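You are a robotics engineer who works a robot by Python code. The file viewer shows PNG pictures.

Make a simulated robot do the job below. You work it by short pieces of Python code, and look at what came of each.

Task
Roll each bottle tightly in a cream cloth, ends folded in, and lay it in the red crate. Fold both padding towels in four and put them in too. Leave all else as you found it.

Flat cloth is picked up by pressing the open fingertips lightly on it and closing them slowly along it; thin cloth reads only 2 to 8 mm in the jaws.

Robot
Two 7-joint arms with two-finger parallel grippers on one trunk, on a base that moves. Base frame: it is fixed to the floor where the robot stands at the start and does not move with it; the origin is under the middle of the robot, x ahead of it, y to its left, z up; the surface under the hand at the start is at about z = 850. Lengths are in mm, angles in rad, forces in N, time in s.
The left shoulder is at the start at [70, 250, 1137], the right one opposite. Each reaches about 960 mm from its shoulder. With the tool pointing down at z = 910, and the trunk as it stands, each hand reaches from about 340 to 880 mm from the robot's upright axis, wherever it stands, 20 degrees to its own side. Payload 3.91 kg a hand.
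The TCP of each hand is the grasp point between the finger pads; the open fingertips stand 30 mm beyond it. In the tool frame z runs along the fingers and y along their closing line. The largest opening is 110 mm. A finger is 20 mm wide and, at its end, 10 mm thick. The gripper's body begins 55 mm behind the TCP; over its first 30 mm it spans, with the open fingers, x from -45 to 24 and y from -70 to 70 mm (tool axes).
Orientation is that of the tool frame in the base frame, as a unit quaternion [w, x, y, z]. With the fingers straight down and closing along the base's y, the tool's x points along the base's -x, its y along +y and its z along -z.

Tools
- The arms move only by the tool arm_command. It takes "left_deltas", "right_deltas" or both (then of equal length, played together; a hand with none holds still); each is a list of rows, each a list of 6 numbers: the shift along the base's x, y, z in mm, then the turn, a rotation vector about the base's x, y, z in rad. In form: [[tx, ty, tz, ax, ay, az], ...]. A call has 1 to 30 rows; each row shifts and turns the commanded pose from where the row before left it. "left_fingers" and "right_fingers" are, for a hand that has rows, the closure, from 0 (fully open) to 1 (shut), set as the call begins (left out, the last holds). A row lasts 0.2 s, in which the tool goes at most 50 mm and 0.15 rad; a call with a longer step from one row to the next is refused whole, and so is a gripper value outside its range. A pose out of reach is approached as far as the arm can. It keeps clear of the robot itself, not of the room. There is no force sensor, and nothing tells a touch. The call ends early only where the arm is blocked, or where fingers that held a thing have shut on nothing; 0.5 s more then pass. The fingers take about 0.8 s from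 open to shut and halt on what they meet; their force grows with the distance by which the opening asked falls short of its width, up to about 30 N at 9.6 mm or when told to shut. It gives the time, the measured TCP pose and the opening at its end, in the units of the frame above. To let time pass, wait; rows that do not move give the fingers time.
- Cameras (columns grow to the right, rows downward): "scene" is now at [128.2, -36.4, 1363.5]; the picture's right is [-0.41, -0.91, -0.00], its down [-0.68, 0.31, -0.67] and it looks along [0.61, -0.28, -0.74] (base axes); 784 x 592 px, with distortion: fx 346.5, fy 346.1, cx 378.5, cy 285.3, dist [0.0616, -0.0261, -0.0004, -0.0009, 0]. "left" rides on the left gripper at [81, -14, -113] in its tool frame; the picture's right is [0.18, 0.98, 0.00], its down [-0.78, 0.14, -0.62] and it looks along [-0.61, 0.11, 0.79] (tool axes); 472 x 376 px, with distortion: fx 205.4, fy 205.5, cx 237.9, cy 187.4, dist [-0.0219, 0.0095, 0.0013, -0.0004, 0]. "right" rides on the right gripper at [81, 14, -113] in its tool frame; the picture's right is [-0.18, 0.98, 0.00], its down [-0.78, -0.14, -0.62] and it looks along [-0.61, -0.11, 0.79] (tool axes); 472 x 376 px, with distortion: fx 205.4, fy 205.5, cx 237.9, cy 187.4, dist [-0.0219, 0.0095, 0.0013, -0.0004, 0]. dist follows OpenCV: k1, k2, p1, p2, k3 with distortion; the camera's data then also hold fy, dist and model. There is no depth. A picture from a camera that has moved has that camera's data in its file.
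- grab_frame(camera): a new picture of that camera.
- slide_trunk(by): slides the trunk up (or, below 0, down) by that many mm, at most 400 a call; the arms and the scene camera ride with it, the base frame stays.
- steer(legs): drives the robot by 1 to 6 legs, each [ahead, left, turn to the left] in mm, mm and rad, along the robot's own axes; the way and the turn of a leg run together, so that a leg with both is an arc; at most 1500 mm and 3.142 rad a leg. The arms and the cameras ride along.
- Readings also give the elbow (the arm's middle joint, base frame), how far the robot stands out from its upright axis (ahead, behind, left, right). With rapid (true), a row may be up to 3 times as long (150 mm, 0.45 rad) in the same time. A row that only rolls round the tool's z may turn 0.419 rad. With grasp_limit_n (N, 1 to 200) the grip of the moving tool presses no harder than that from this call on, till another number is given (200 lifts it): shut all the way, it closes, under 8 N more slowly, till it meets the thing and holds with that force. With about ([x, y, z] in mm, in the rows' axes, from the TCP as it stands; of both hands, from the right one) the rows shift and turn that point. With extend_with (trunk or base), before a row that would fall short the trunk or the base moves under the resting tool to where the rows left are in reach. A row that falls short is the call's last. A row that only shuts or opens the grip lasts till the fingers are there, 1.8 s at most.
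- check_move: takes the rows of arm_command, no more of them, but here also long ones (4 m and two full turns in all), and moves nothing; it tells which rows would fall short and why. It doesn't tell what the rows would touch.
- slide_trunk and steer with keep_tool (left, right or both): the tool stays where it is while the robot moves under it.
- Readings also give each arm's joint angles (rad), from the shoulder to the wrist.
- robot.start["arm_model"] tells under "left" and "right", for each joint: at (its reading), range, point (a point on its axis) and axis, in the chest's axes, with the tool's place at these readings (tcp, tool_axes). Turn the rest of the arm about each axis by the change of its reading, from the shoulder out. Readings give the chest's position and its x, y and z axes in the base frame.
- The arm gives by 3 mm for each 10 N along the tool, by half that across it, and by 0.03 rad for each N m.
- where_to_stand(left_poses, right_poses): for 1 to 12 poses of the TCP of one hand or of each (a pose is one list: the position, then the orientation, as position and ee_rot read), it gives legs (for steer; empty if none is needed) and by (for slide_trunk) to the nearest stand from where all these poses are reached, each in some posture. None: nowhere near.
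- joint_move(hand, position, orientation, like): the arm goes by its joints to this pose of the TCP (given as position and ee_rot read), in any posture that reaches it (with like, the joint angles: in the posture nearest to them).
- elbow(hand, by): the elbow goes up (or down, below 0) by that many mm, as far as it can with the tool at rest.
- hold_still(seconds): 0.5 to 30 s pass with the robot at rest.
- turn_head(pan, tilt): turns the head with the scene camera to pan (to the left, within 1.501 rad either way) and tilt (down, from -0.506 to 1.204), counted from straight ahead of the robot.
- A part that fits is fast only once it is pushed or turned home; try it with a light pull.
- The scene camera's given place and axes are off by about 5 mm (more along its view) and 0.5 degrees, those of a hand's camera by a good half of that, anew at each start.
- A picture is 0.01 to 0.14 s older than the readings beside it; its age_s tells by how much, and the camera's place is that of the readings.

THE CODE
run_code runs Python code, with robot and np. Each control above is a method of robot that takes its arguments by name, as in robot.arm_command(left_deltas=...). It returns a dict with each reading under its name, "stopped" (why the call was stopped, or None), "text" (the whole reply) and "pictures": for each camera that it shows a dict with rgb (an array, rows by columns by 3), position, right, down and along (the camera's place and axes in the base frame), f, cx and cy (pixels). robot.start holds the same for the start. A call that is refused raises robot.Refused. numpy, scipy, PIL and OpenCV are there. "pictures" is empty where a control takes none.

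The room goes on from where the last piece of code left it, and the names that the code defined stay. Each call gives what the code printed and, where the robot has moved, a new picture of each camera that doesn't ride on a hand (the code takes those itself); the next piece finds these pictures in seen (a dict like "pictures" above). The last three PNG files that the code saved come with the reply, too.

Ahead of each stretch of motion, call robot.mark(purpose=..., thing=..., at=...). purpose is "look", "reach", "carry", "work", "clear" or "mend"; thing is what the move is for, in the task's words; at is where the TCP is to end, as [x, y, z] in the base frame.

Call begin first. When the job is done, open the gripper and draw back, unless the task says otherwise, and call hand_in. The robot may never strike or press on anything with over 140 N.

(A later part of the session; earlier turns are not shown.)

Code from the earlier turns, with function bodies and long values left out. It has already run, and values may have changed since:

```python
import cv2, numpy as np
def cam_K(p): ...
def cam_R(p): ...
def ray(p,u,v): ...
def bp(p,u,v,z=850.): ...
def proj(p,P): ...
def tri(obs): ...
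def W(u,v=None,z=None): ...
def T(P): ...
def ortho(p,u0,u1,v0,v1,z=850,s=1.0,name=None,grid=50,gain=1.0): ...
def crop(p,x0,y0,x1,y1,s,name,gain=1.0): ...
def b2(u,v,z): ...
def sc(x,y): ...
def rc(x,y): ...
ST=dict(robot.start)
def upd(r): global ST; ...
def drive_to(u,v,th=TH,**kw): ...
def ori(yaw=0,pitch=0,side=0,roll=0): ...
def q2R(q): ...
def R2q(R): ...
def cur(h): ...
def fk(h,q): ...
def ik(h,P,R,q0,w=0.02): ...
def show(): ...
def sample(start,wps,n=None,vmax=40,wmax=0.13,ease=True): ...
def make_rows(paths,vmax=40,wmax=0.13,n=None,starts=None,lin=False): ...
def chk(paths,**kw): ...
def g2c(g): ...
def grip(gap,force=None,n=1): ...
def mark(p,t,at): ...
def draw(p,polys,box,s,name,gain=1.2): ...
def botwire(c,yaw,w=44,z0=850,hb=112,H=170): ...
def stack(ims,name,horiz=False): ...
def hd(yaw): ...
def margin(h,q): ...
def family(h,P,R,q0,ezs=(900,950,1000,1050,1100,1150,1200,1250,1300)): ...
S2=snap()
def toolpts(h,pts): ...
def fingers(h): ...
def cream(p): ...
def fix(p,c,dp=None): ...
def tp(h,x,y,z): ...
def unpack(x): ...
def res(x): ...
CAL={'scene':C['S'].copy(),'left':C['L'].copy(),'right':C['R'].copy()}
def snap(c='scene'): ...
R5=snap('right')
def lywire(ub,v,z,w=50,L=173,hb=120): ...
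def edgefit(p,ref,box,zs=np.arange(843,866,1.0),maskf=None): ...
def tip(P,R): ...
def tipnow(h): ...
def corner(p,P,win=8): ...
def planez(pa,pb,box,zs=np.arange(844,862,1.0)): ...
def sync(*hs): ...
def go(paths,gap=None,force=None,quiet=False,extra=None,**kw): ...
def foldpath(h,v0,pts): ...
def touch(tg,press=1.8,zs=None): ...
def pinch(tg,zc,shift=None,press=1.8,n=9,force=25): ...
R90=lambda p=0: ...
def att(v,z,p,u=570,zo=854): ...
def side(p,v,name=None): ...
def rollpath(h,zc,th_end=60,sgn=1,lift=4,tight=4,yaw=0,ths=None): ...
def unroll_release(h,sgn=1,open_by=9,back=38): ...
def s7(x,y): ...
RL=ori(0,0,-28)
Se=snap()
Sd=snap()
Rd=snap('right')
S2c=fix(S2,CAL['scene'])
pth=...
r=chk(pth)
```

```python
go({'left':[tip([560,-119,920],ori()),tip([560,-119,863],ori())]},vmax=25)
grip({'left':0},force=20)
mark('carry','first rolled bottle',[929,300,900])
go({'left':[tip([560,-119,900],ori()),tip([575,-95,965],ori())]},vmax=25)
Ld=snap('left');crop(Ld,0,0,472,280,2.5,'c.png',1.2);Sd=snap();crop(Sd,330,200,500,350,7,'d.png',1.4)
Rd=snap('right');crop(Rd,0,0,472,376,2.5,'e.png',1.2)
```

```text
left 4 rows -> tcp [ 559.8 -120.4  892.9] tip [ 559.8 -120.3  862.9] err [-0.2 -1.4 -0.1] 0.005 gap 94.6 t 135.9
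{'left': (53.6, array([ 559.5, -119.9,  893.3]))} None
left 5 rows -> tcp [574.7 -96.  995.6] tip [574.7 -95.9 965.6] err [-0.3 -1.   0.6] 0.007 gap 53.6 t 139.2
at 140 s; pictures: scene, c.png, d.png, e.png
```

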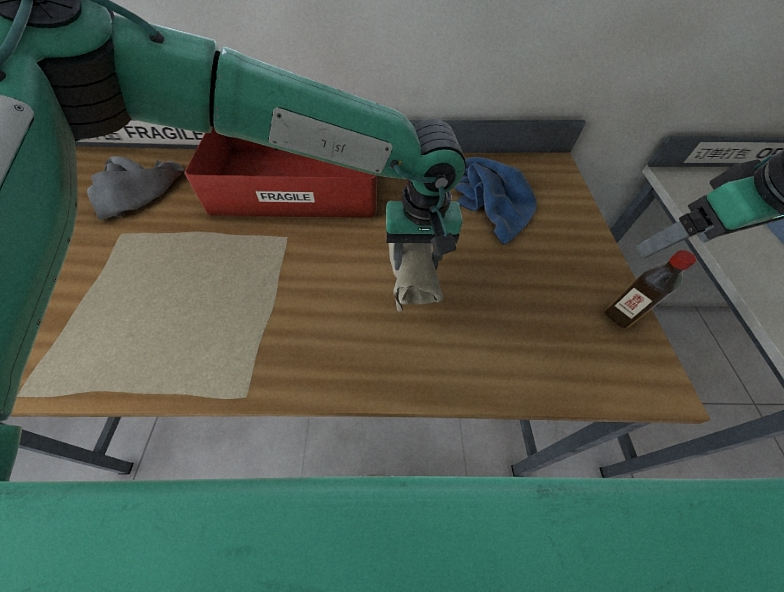

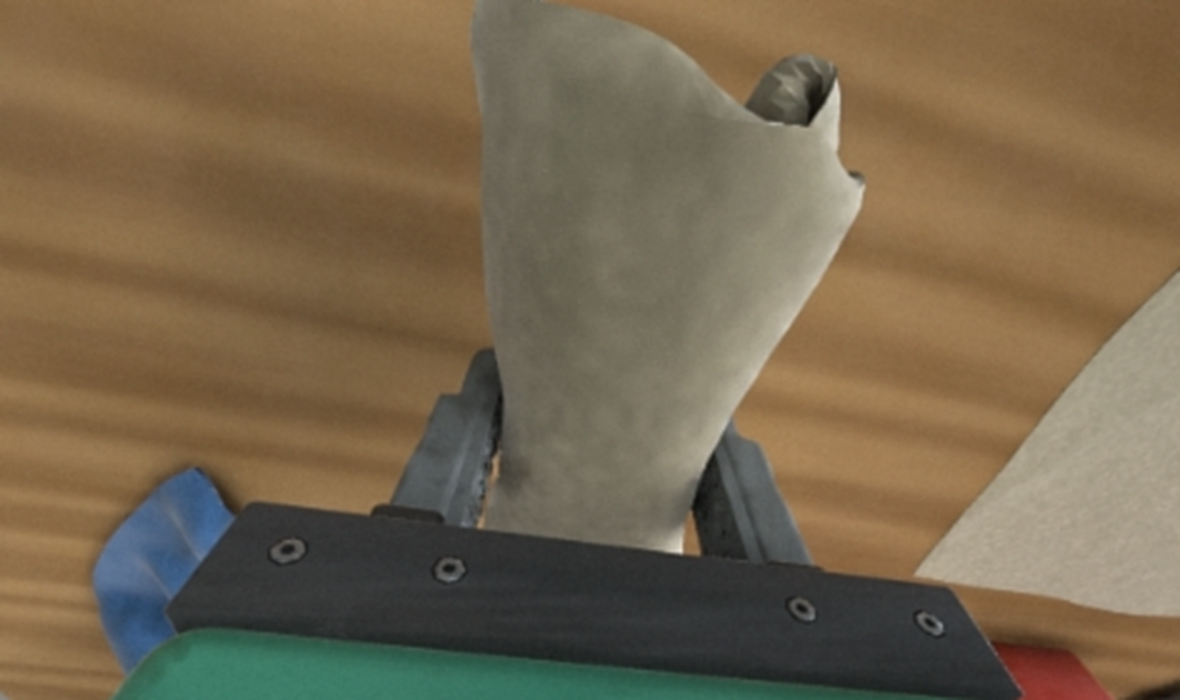

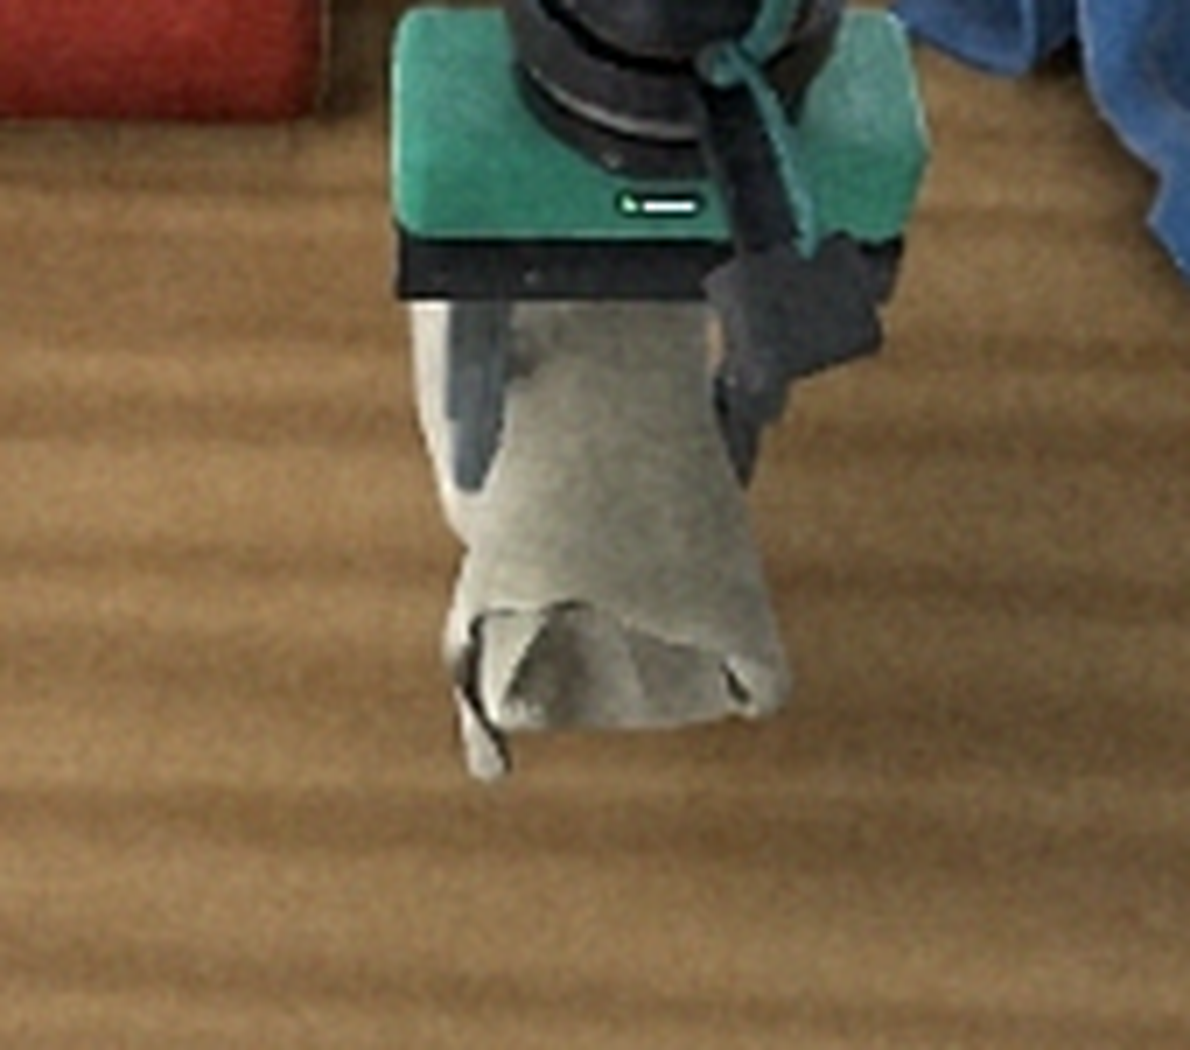

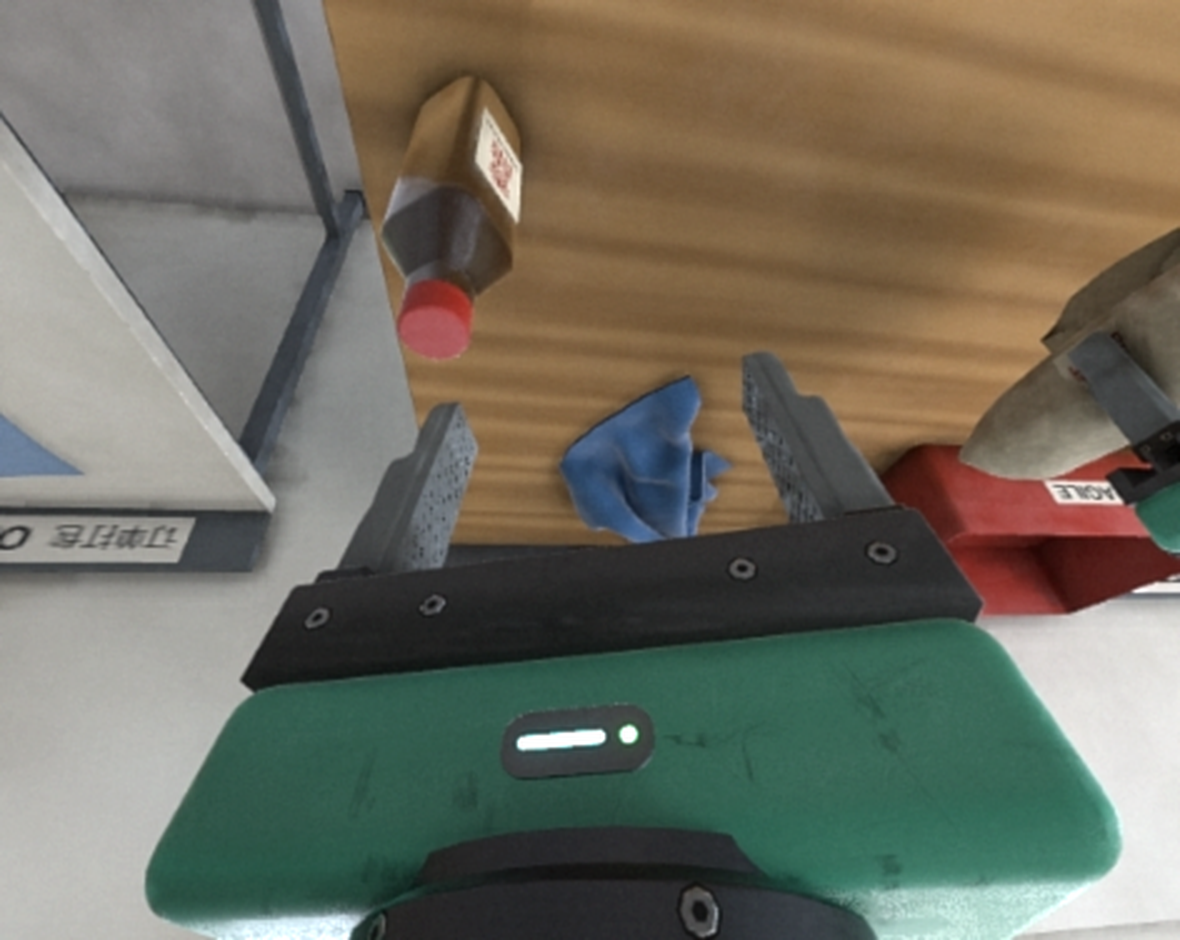

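```python
go({'left':[tip([630,30,1030],ori()),tip([700,190,1050],ori()),tip([770,245,1050],ori())]},vmax=38)
drive_to(142,-25);sync();show()
pth={'left':[tip([929,245,1045],ori())]}
r=chk({'left':pth['left']+[tip([929,250,910],ori()),tip([929,298,866],ori())]})
if 'every row' in r['text']:
    go(pth,vmax=30)
Ld=snap('left');crop(Ld,0,0,472,376,2.5,'c.png',1.2);Sd=snap();crop(Sd,130,80,430,300,4.5,'d.png',1.4)
ortho(Ld,780,1100,-60,420,971,2.5,'o.png',grid=20)
```

```text
left 11 rows -> tcp [ 770.5  244.4 1080.9] tip [ 770.4  244.5 1050.9] err [ 0.5 -0.6  0.9] 0.003 gap 53.6 t 142.6
base [137.5 -20.2] 0.006 None
left [ 865.2  241.7 1078.2] z-axis [-0.01  0.   -1.  ] y-axis [0.01 1.   0.  ] gap 53.6 q [ 1.86  0.57 -1.98  1.23 -1.25  1.42 -2.57] elb [ 543.  429. 1322.]
right [ 610.3 -443.  1107.5] z-axis [ 0.29  0.1  -0.95] y-axis [-0.3   0.95  0.01] gap 90.5 q [ 1.29  1.52 -1.1   2.18  1.56 -1.44  0.36] elb [ 250. -671. 1229.]
9 rows: every row is in reach
left 3 rows -> tcp [ 926.7  244.5 1076.1] tip [ 926.8  244.6 1046.1] err [-2.3 -0.5  1.1] 0.004 gap 53.6 t 146.0
at 146 s; pictures: scene, c.png, d.png, o.png
```

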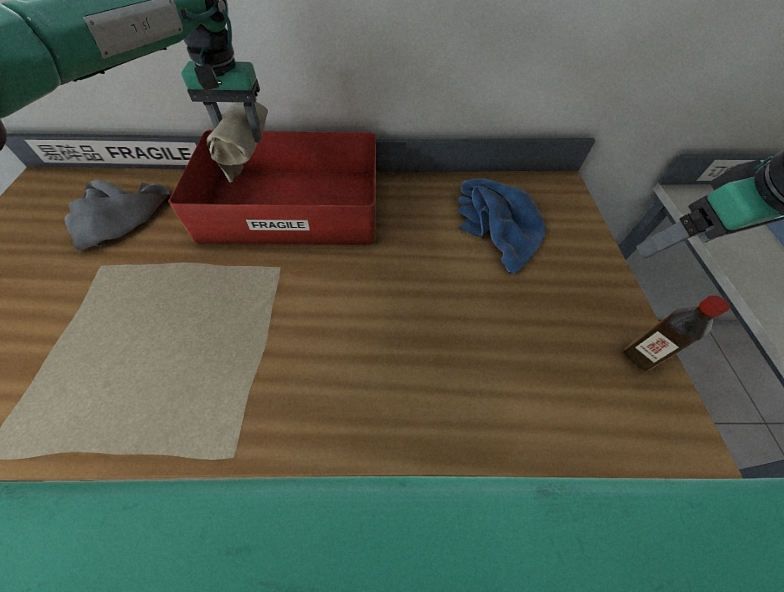

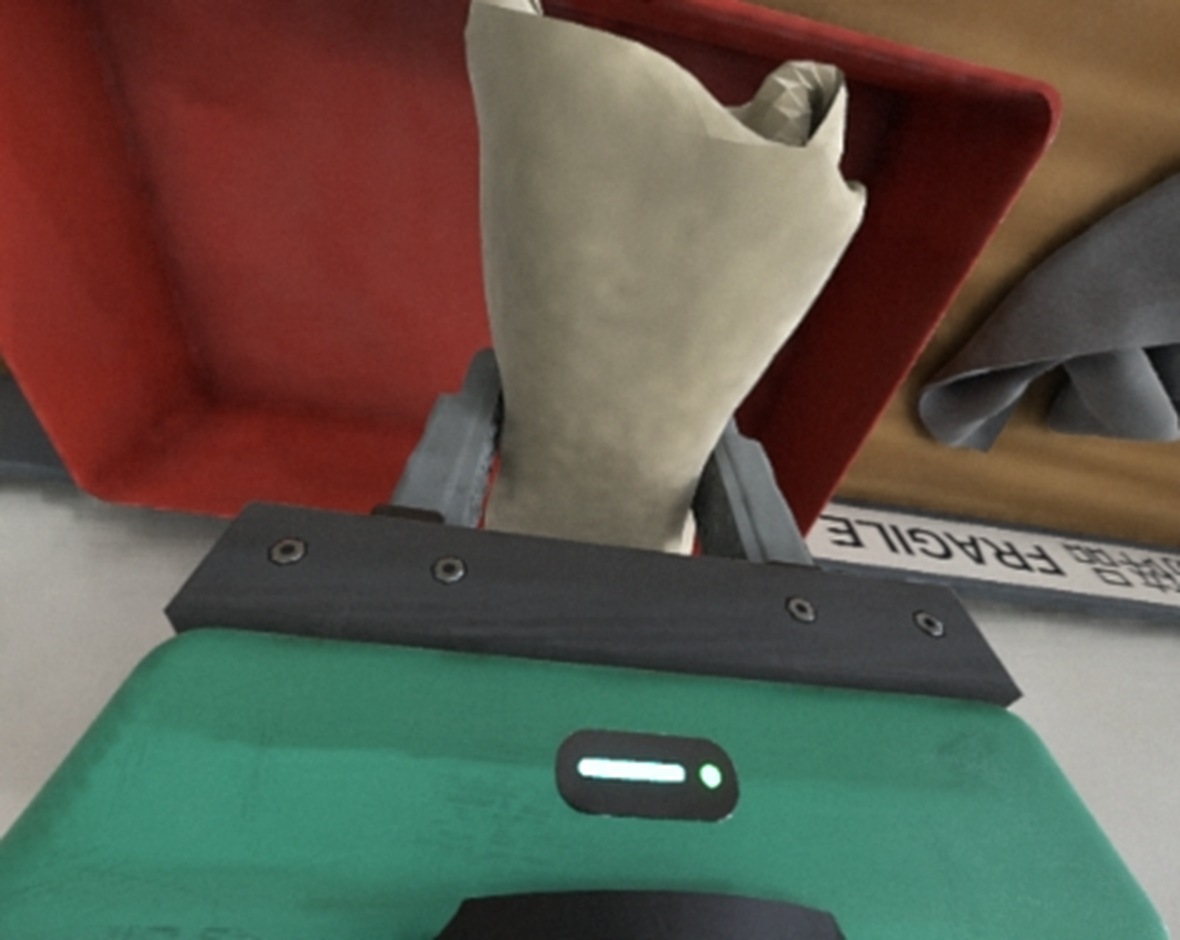

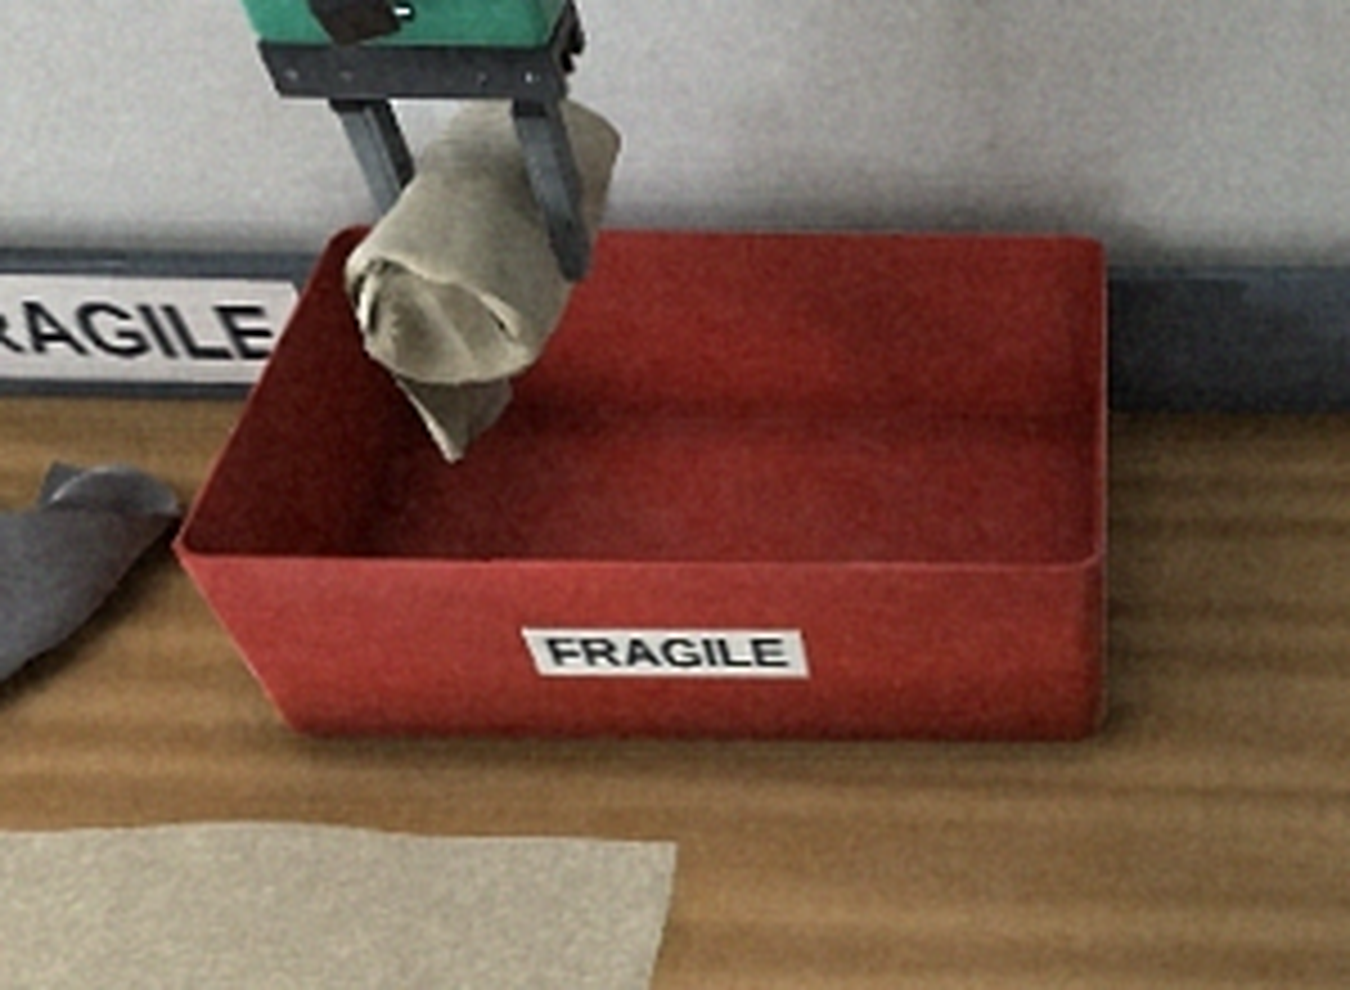

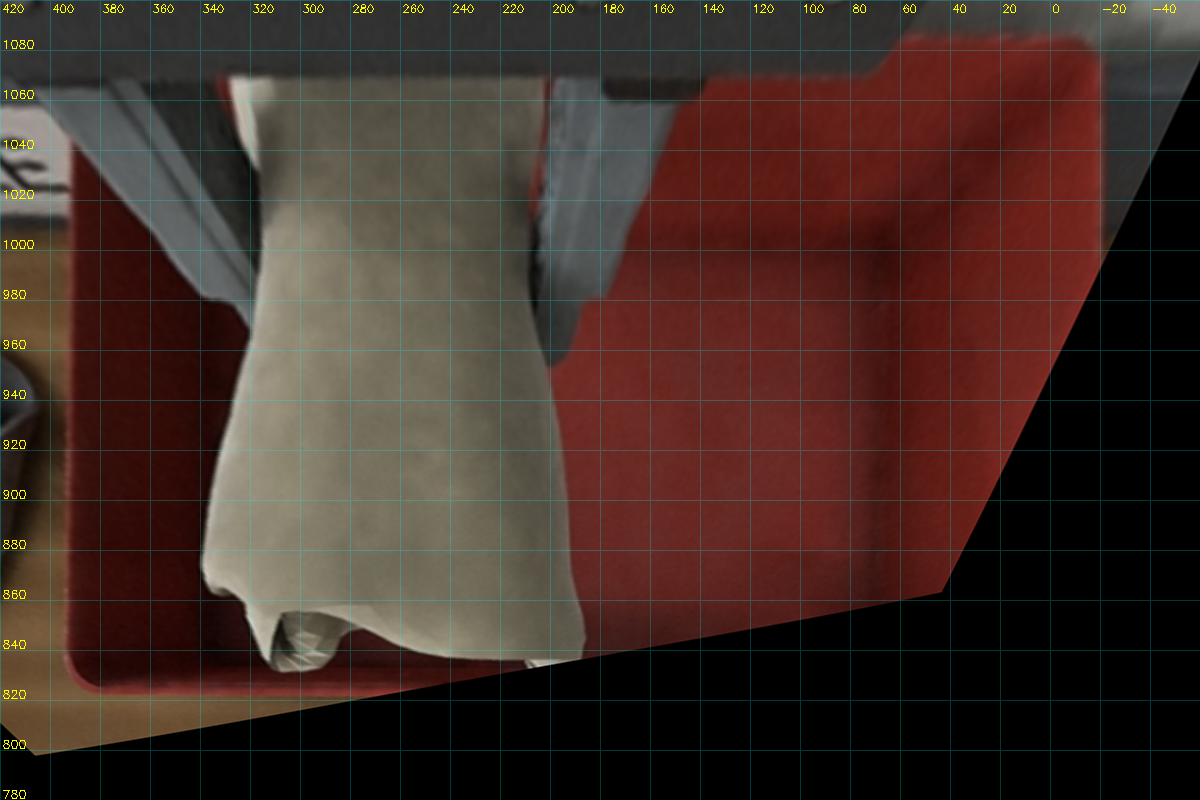

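```python
mark('carry','first rolled bottle',[937,303,897])
go({'left':[tip([936,243,980],ori()),tip([937,246,915],ori()),tip([937,272,889],ori()),tip([937,296,874],ori()),tip([937,303,867],ori())]},vmax=18)
Ld=snap('left');crop(Ld,0,0,472,376,2.5,'c.png',1.2);Sd=snap();crop(Sd,130,80,430,300,4.5,'d.png',1.4)
```

```text
left 12 rows -> tcp [934.9 301.6 901.1] tip [935.  301.5 871.1] err [-2.1 -1.4  4.1] 0.007 gap 53.6 t 149.1
at 149 s; pictures: scene, c.png, d.png
```

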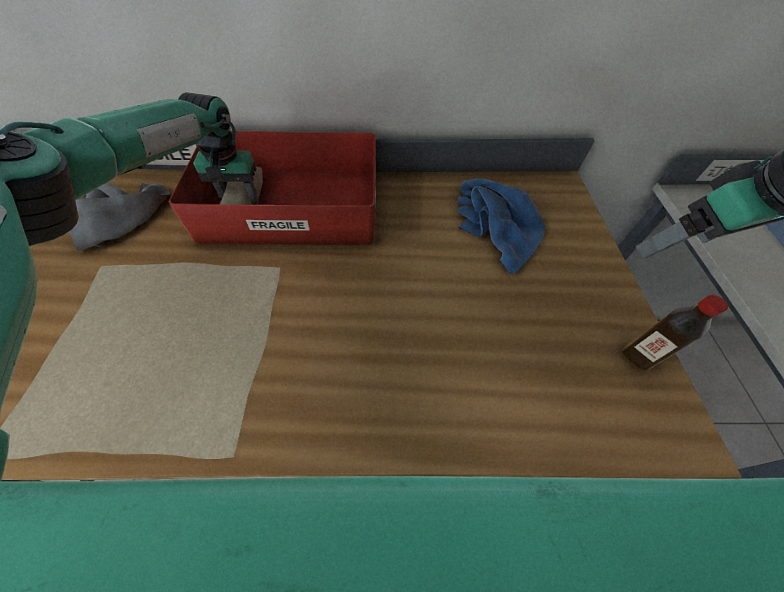

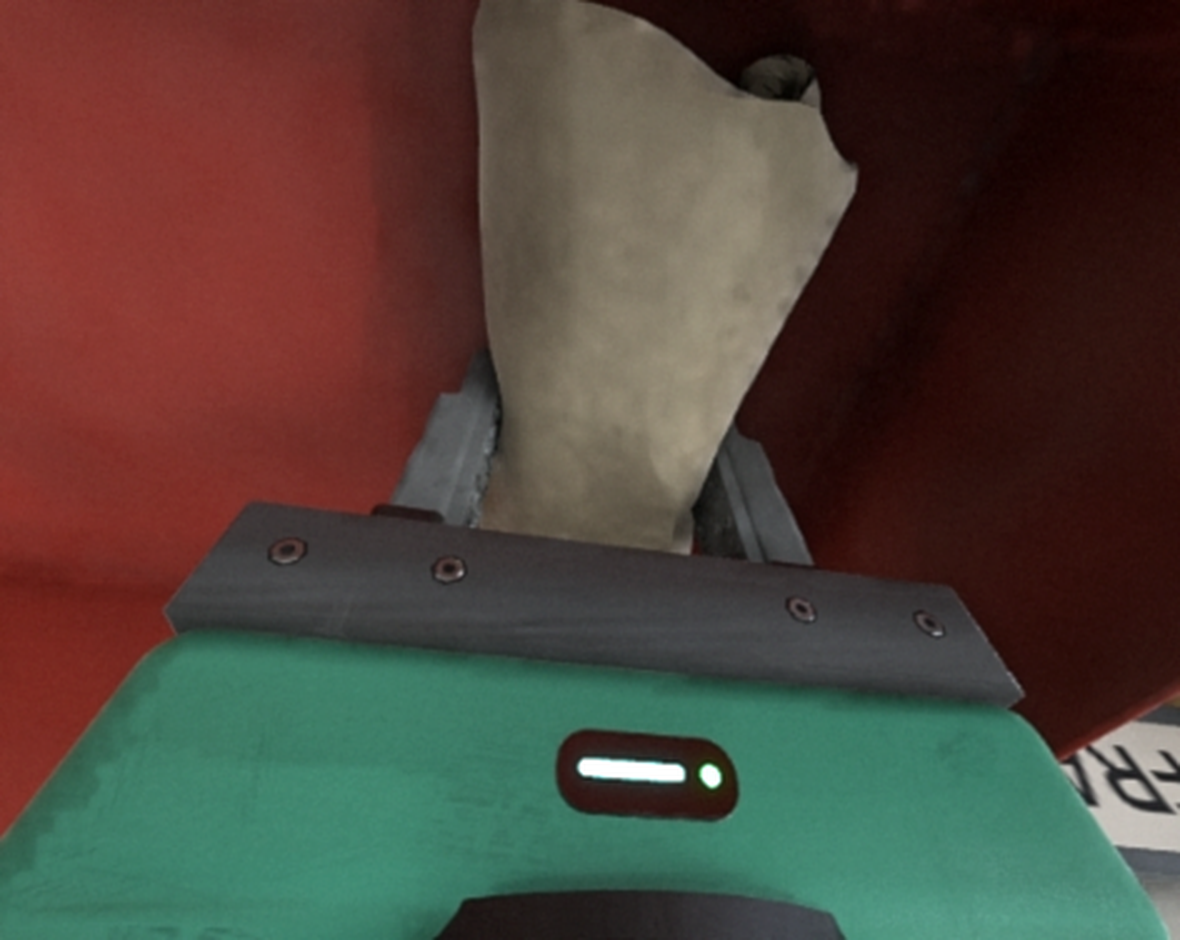

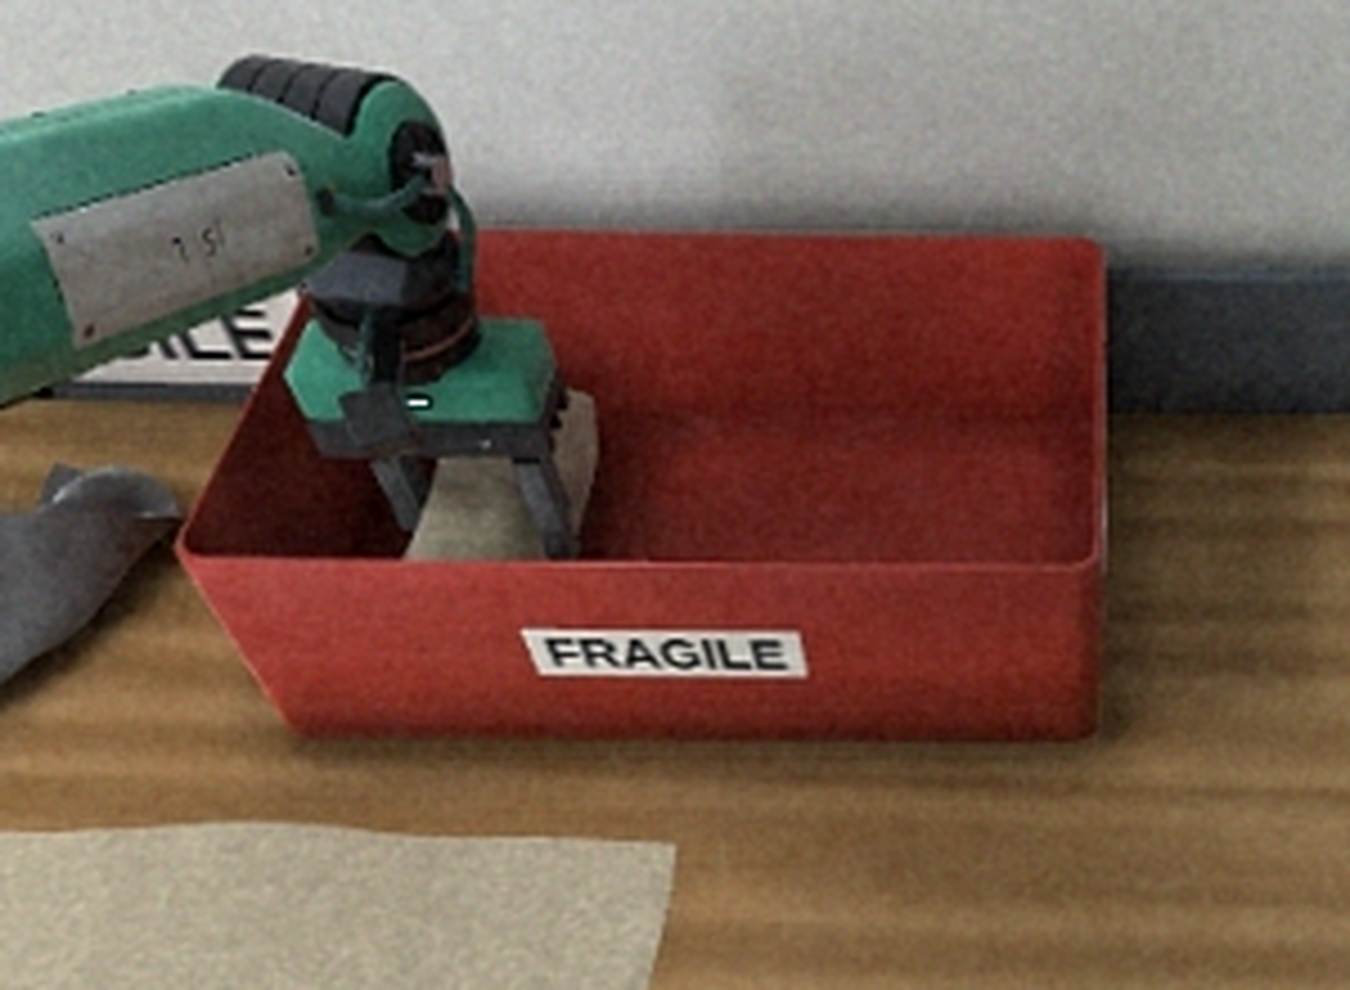

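```python
mark('clear','first rolled bottle',[930,300,1060])
go({'left':[tip([937,303,871],ori())]},gap={'left':74},force=200,n=2,quiet=True)
go({'left':[tip([937,302,960],ori()),tip([925,300,1030],ori())]},vmax=30)
Ld=snap('left');crop(Ld,0,0,472,376,2.5,'c.png',1.4);Sd=snap();crop(Sd,130,80,430,300,4.5,'d.png',1.4)
```

```text
left 6 rows -> tcp [ 922.7  300.5 1061.6] tip [ 922.8  300.6 1031.6] err [-2.3  0.5  1.6] 0.006 gap 74.6 t 151.5
at 151 s; pictures: scene, c.png, d.png
```

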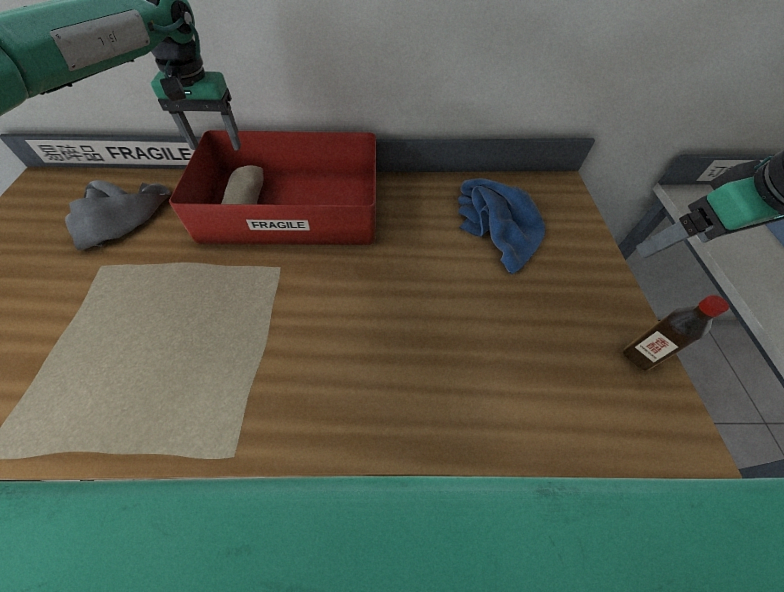

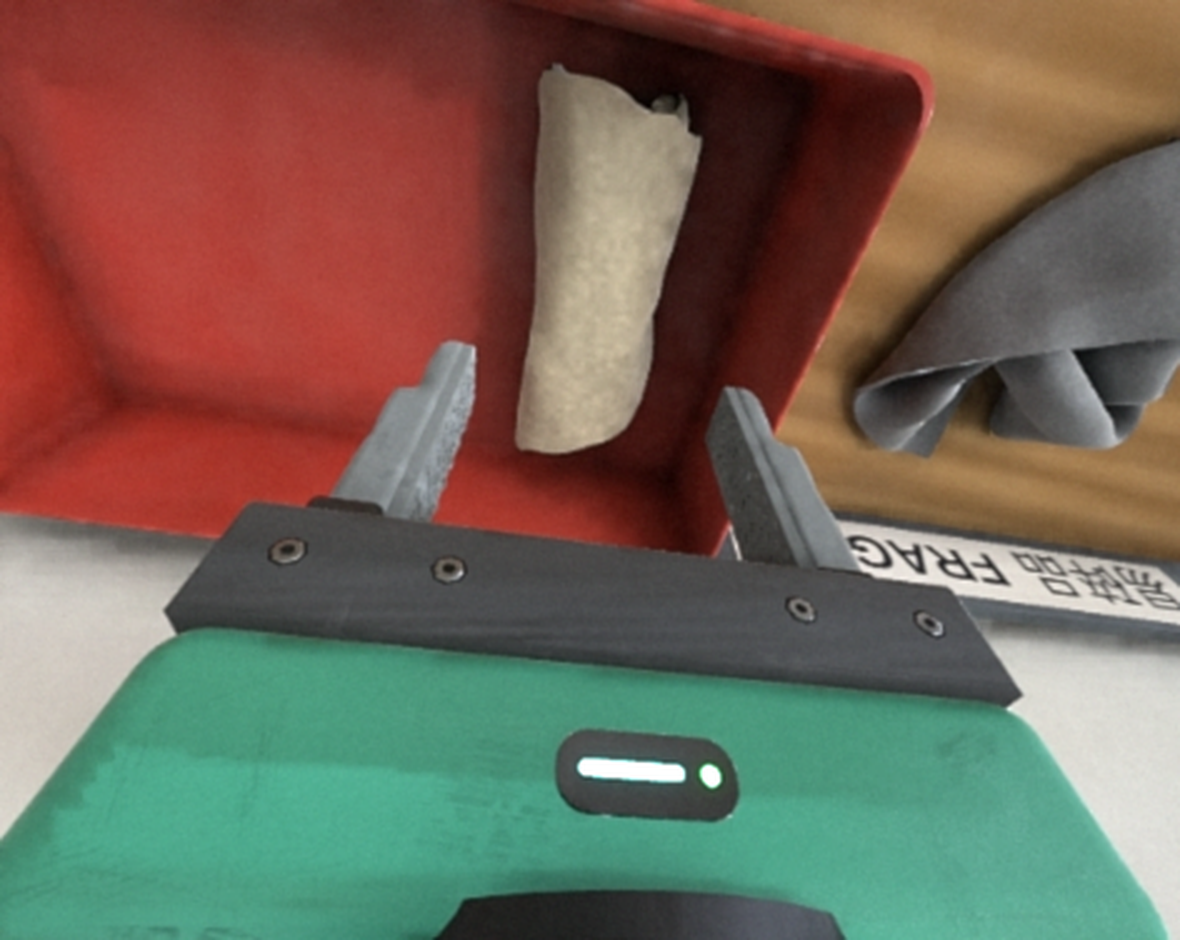

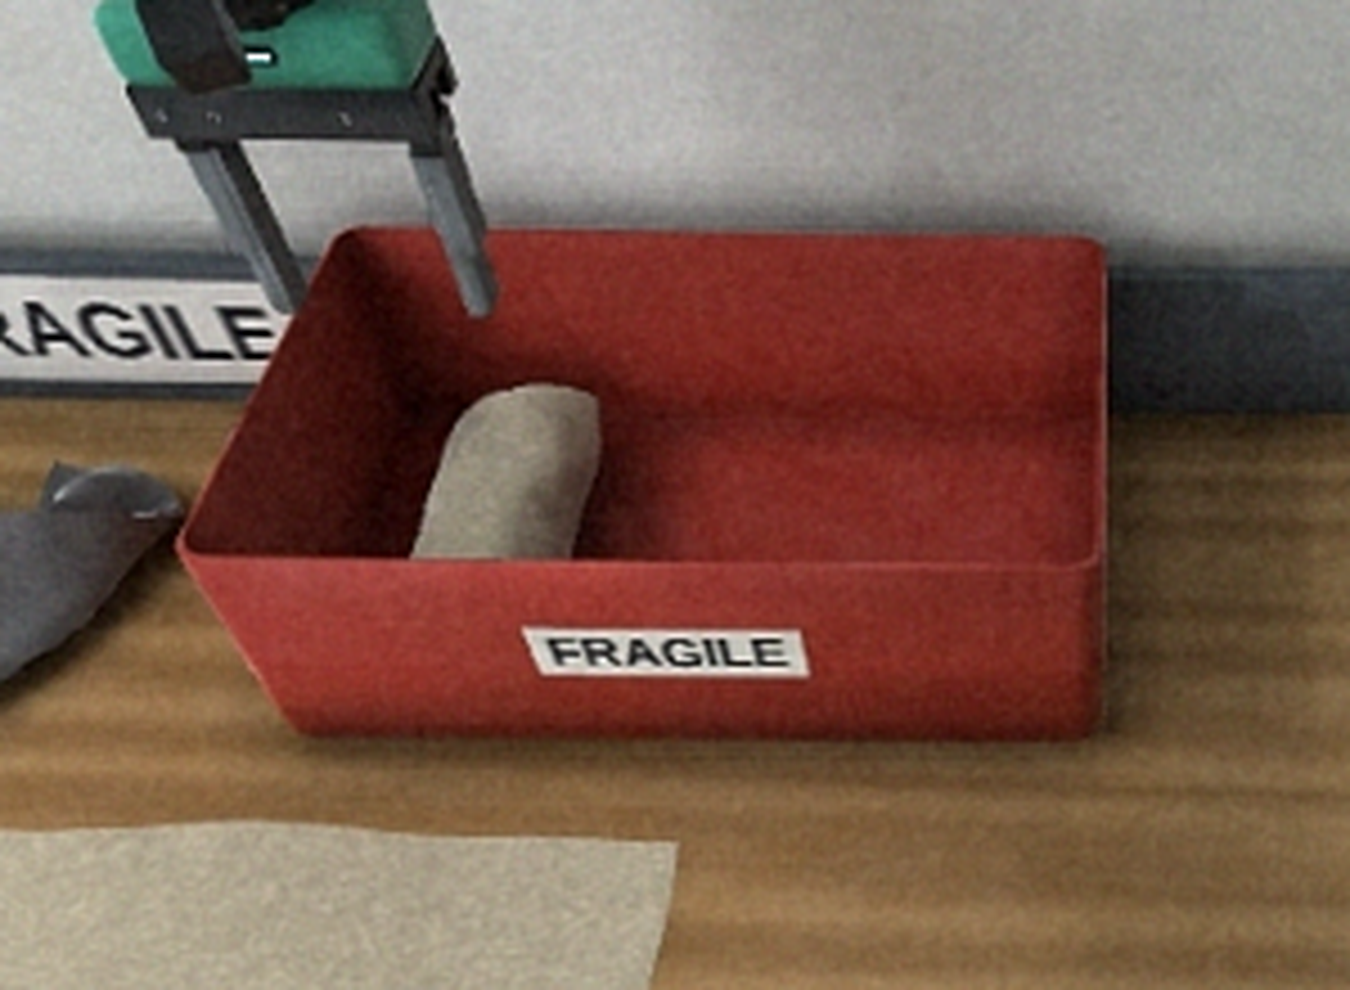

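```python
LG1=Ld;SG1=Sd
Rd=snap('right')
X,e=tri([(Sd,713.5,305.5),(Rd,*proj(Rd,W(547,-503,1027))[0])]);print(T(X),e)
B2=np.array([547.,-503,855]);y2=31
stack([draw(Sd,botwire(B2,y2,46,854,118,173),(600,280,750,390),5,None),draw(Rd,botwire(B2,y2,46,854,118,173),(60,0,260,160),4,None)],'c.png',True)
Rg2=ori(y2,60);Pg2=B2-14*hd(y2)+[0,0,72];Ppre2=Pg2-75*Rg2[:,2]
pth={'right':[([520,-480,1120],ori(25,35)),([455,-548,1060],ori(y2,55)),(Ppre2+[-12,-7,25],Rg2),(Ppre2,Rg2)],'left':[([790,290,1075],ori())]}
chk({'right':pth['right']+[(Pg2,Rg2),(Pg2+[0,0,70],Rg2),([620,-330,1040],ori(10,10))]})
q=np.array(ST['right_joint angles'])
rows,poses=make_rows({'right':pth['right']+[(Pg2,Rg2)]})
for i,(P,R) in enumerate(zip(*poses['right'])):
    q,e1,e2=ik('right',P,R,q)
    print(i,(P+30*R[:,2]).round(),q.round(2),round(e1,1),fk('right',q)[2][3].round())
```

```text
[ 549.34075622 -505.17184546 1018.51124299] [0.41296592985191993, 0.4129659298519295]
22 rows: every row is in reach
0 [ 616. -440. 1080.] [ 1.29  1.52 -1.11  2.17  1.56 -1.43  0.35] 0.0 [ 251. -669. 1229.]
1 [ 593. -446. 1088.] [ 1.3   1.64 -1.12  2.24  1.6  -1.32  0.28] 0.0 [ 204. -671. 1242.]
2 [ 567. -456. 1092.] [ 1.32  1.8  -1.17  2.31  1.65 -1.17  0.16] 0.0 [ 145. -665. 1257.]
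3 [ 541. -470. 1095.] [ 1.37  1.96 -1.26  2.35  1.72 -1.01 -0.02] 0.0 [  82. -649. 1264.]
4 [ 513. -491. 1090.] [ 1.46  2.12 -1.42  2.35  1.85 -0.88 -0.3 ] 0.0 [  21. -623. 1256.]
5 [ 487. -521. 1069.] [ 1.6   2.26 -1.63  2.29  2.01 -0.84 -0.66] 0.0 [ -27. -593. 1222.]
6 [ 476. -535. 1041.] [ 1.76  2.33 -1.83  2.22  2.11 -0.83 -0.93] 0.0 [ -45. -575. 1178.]
7 [ 482. -537. 1002.] [ 1.83  2.34 -1.99  2.17  2.12 -0.77 -1.05] 0.0 [ -41. -573. 1155.]
8 [ 494. -536.  964.] [ 1.92  2.32 -2.15  2.12  2.13 -0.72 -1.15] 0.0 [ -31. -575. 1133.]
9 [ 512. -524.  938.] [ 1.96  2.27 -2.26  2.1   2.1  -0.64 -1.15] 0.0 [ -12. -587. 1127.]
10 [ 534. -511.  921.] [ 2.    2.2  -2.35  2.08  2.07 -0.55 -1.13] 0.0 [  13. -603. 1126.]
11 [ 557. -497.  912.] [ 2.03  2.12 -2.43  2.07  2.05 -0.46 -1.09] 0.0 [  40. -619. 1130.]
at 151 s; pictures: scene, c.png
```

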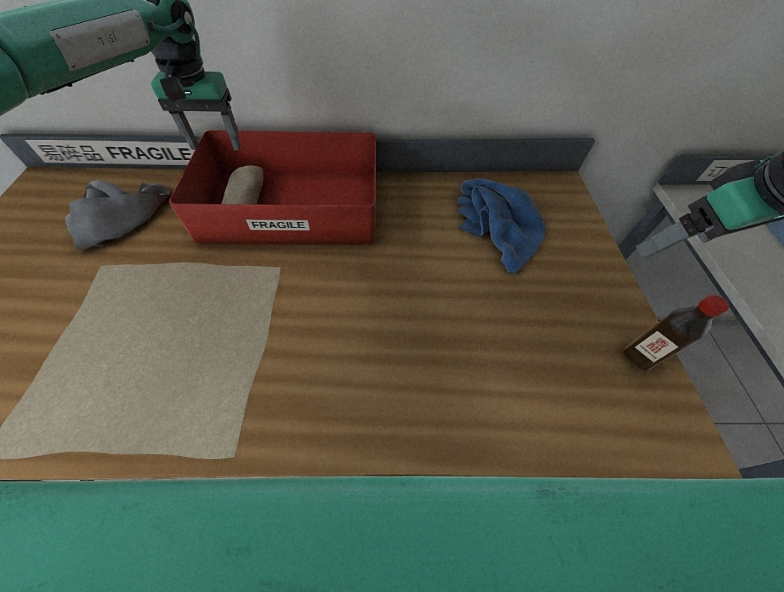

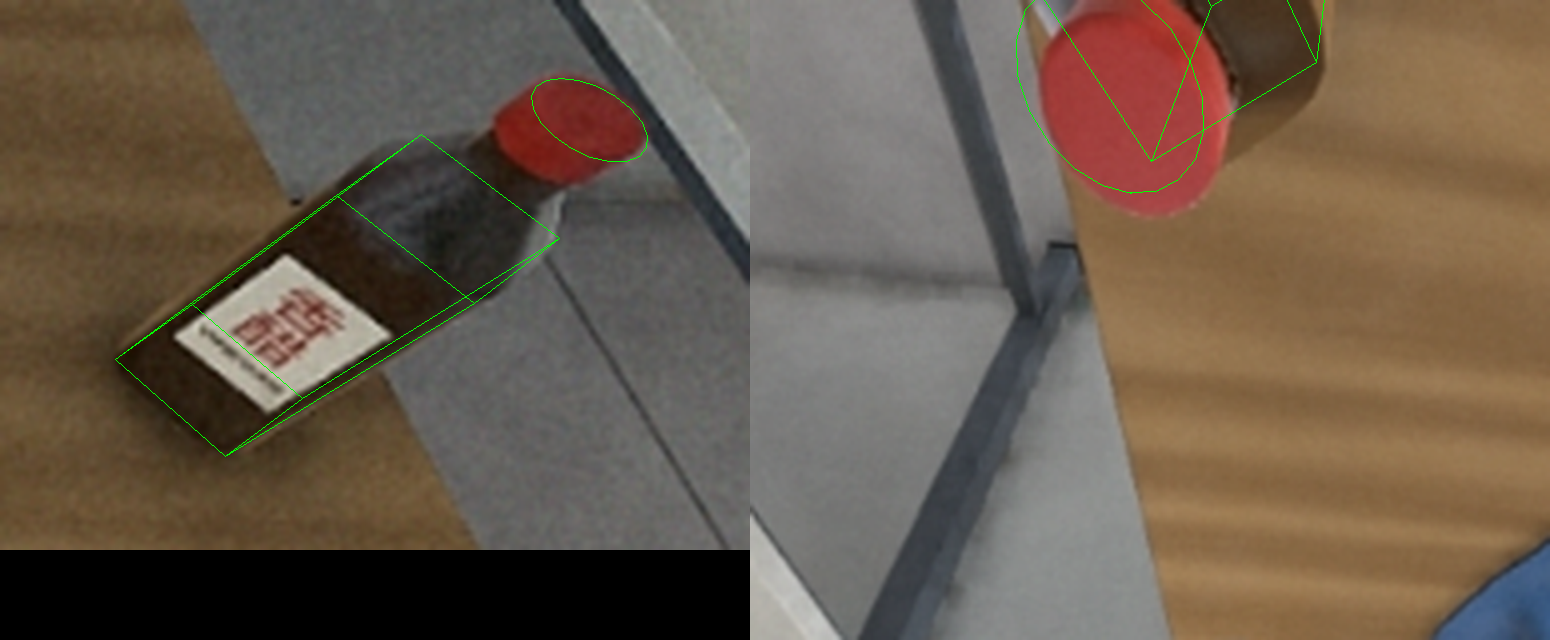

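```python
mark('reach','second bottle',Pg2)
go(pth,gap={'right':105,'left':40},vmax=35);show()
Rd=snap('right')
draw(Rd,botwire(B2,y2,46,855,118,173)+fingers('right'),(100,20,400,260),4,'c.png',1.4)
```

```text
right 9 rows -> tcp [ 477.2 -543.8  965.3] tip [ 499.5 -530.4  950.4] err [-2.2 -0.1  0.8] 0.004 gap 105.3 t 153.7
left 9 rows -> tcp [ 787.6  290.  1075.5] tip [ 787.8  290.  1045.5] err [-2.4 -0.   0.5] 0.006 gap 40.6 t 153.7
left [ 787.6  290.  1075.5] z-axis [ 0.01  0.   -1.  ] y-axis [-0.  1.  0.] gap 40.6 q [ 1.93  0.8  -2.01  1.55 -1.32  1.4  -2.47] elb [ 485.  503. 1324.]
right [ 477.2 -543.8  965.3] z-axis [ 0.74  0.45 -0.5 ] y-axis [-0.52  0.86 -0.  ] gap 105.3 q [ 1.85  2.28 -2.17  2.12  2.2  -0.62 -1.23] elb [ -23. -588. 1152.]
at 154 s; pictures: scene, c.png
```

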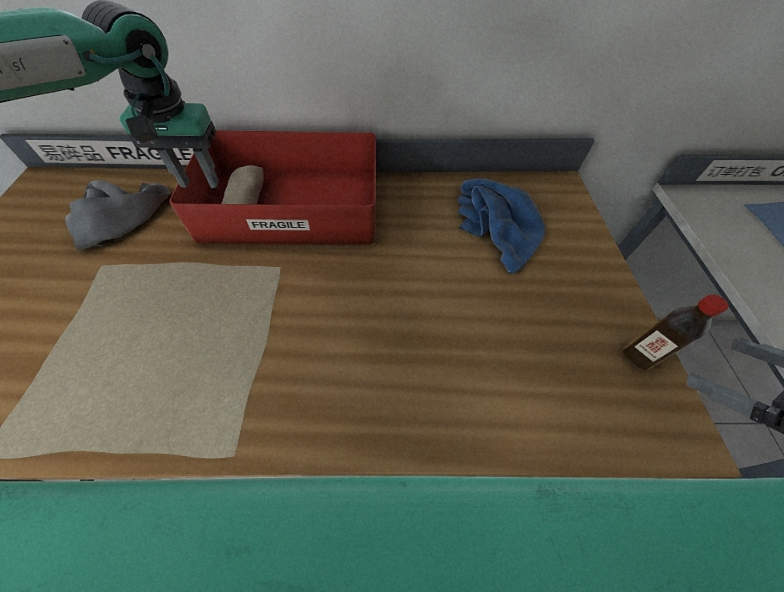

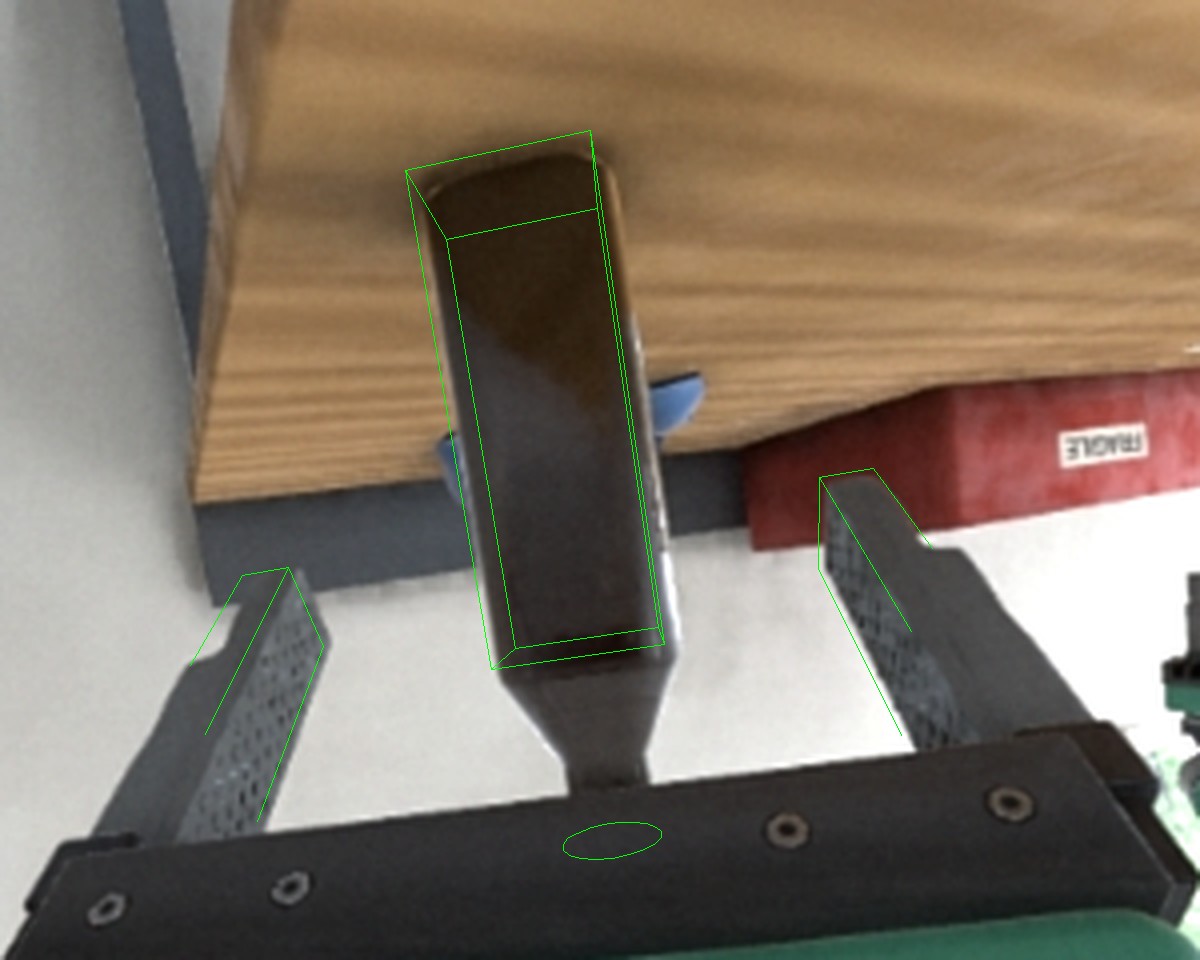

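```python
sync()
B2=B2+3*hd(y2+90)+3*hd(y2);Pg2=B2-14*hd(y2)+[0,0,73]
go({'right':[(Pg2,Rg2)]},vmax=25,gap={'right':85})
grip({'right':0},force=25)
Rd=snap('right')
stack([draw(Rd,[],(100,20,400,260),3,None,1.4),draw(R5,[],(100,20,400,260),3,None,1.4)],'c.png',True)
pth={'right':[(Pg2+[0,0,60],Rg2),([590,-420,1030],ori(22,35)),([660,-260,1050],ori(8,5))]}
r=chk(pth)
if 'every row' in r['text'] and 44<ST['right_finger_gap']<54:
    mark('carry','second bottle',[558,410,894])
    go(pth,vmax=35);show()
```

```text
right 4 rows -> tcp [ 535.5 -505.9  927.7] tip [ 557.8 -492.5  912.8] err [-0.6  0.2 -0.3] 0.003 gap 85.3 t 154.9
{'right': (49.9, array([ 535.2, -505.8,  928. ]))} None
10 rows: every row is in reach
right 11 rows -> tcp [ 661.  -259.3 1049.9] tip [ 663.5 -258.9 1020. ] err [ 1.   0.7 -0.1] 0.002 gap 49.9 t 159.6
left [ 787.9  290.9 1075.6] z-axis [ 0. -0. -1.] y-axis [-0.  1. -0.] gap 40.6 q [ 1.93  0.8  -2.01  1.55 -1.32  1.4  -2.47] elb [ 483.  504. 1324.]
right [ 661.  -259.3 1049.9] z-axis [ 0.09  0.01 -1.  ] y-axis [-0.14  0.99  0.  ] gap 49.9 q [ 1.57  0.95 -1.53  2.06  1.51 -1.55  0.98] elb [ 459. -586. 1230.]
at 160 s; pictures: scene, c.png
```

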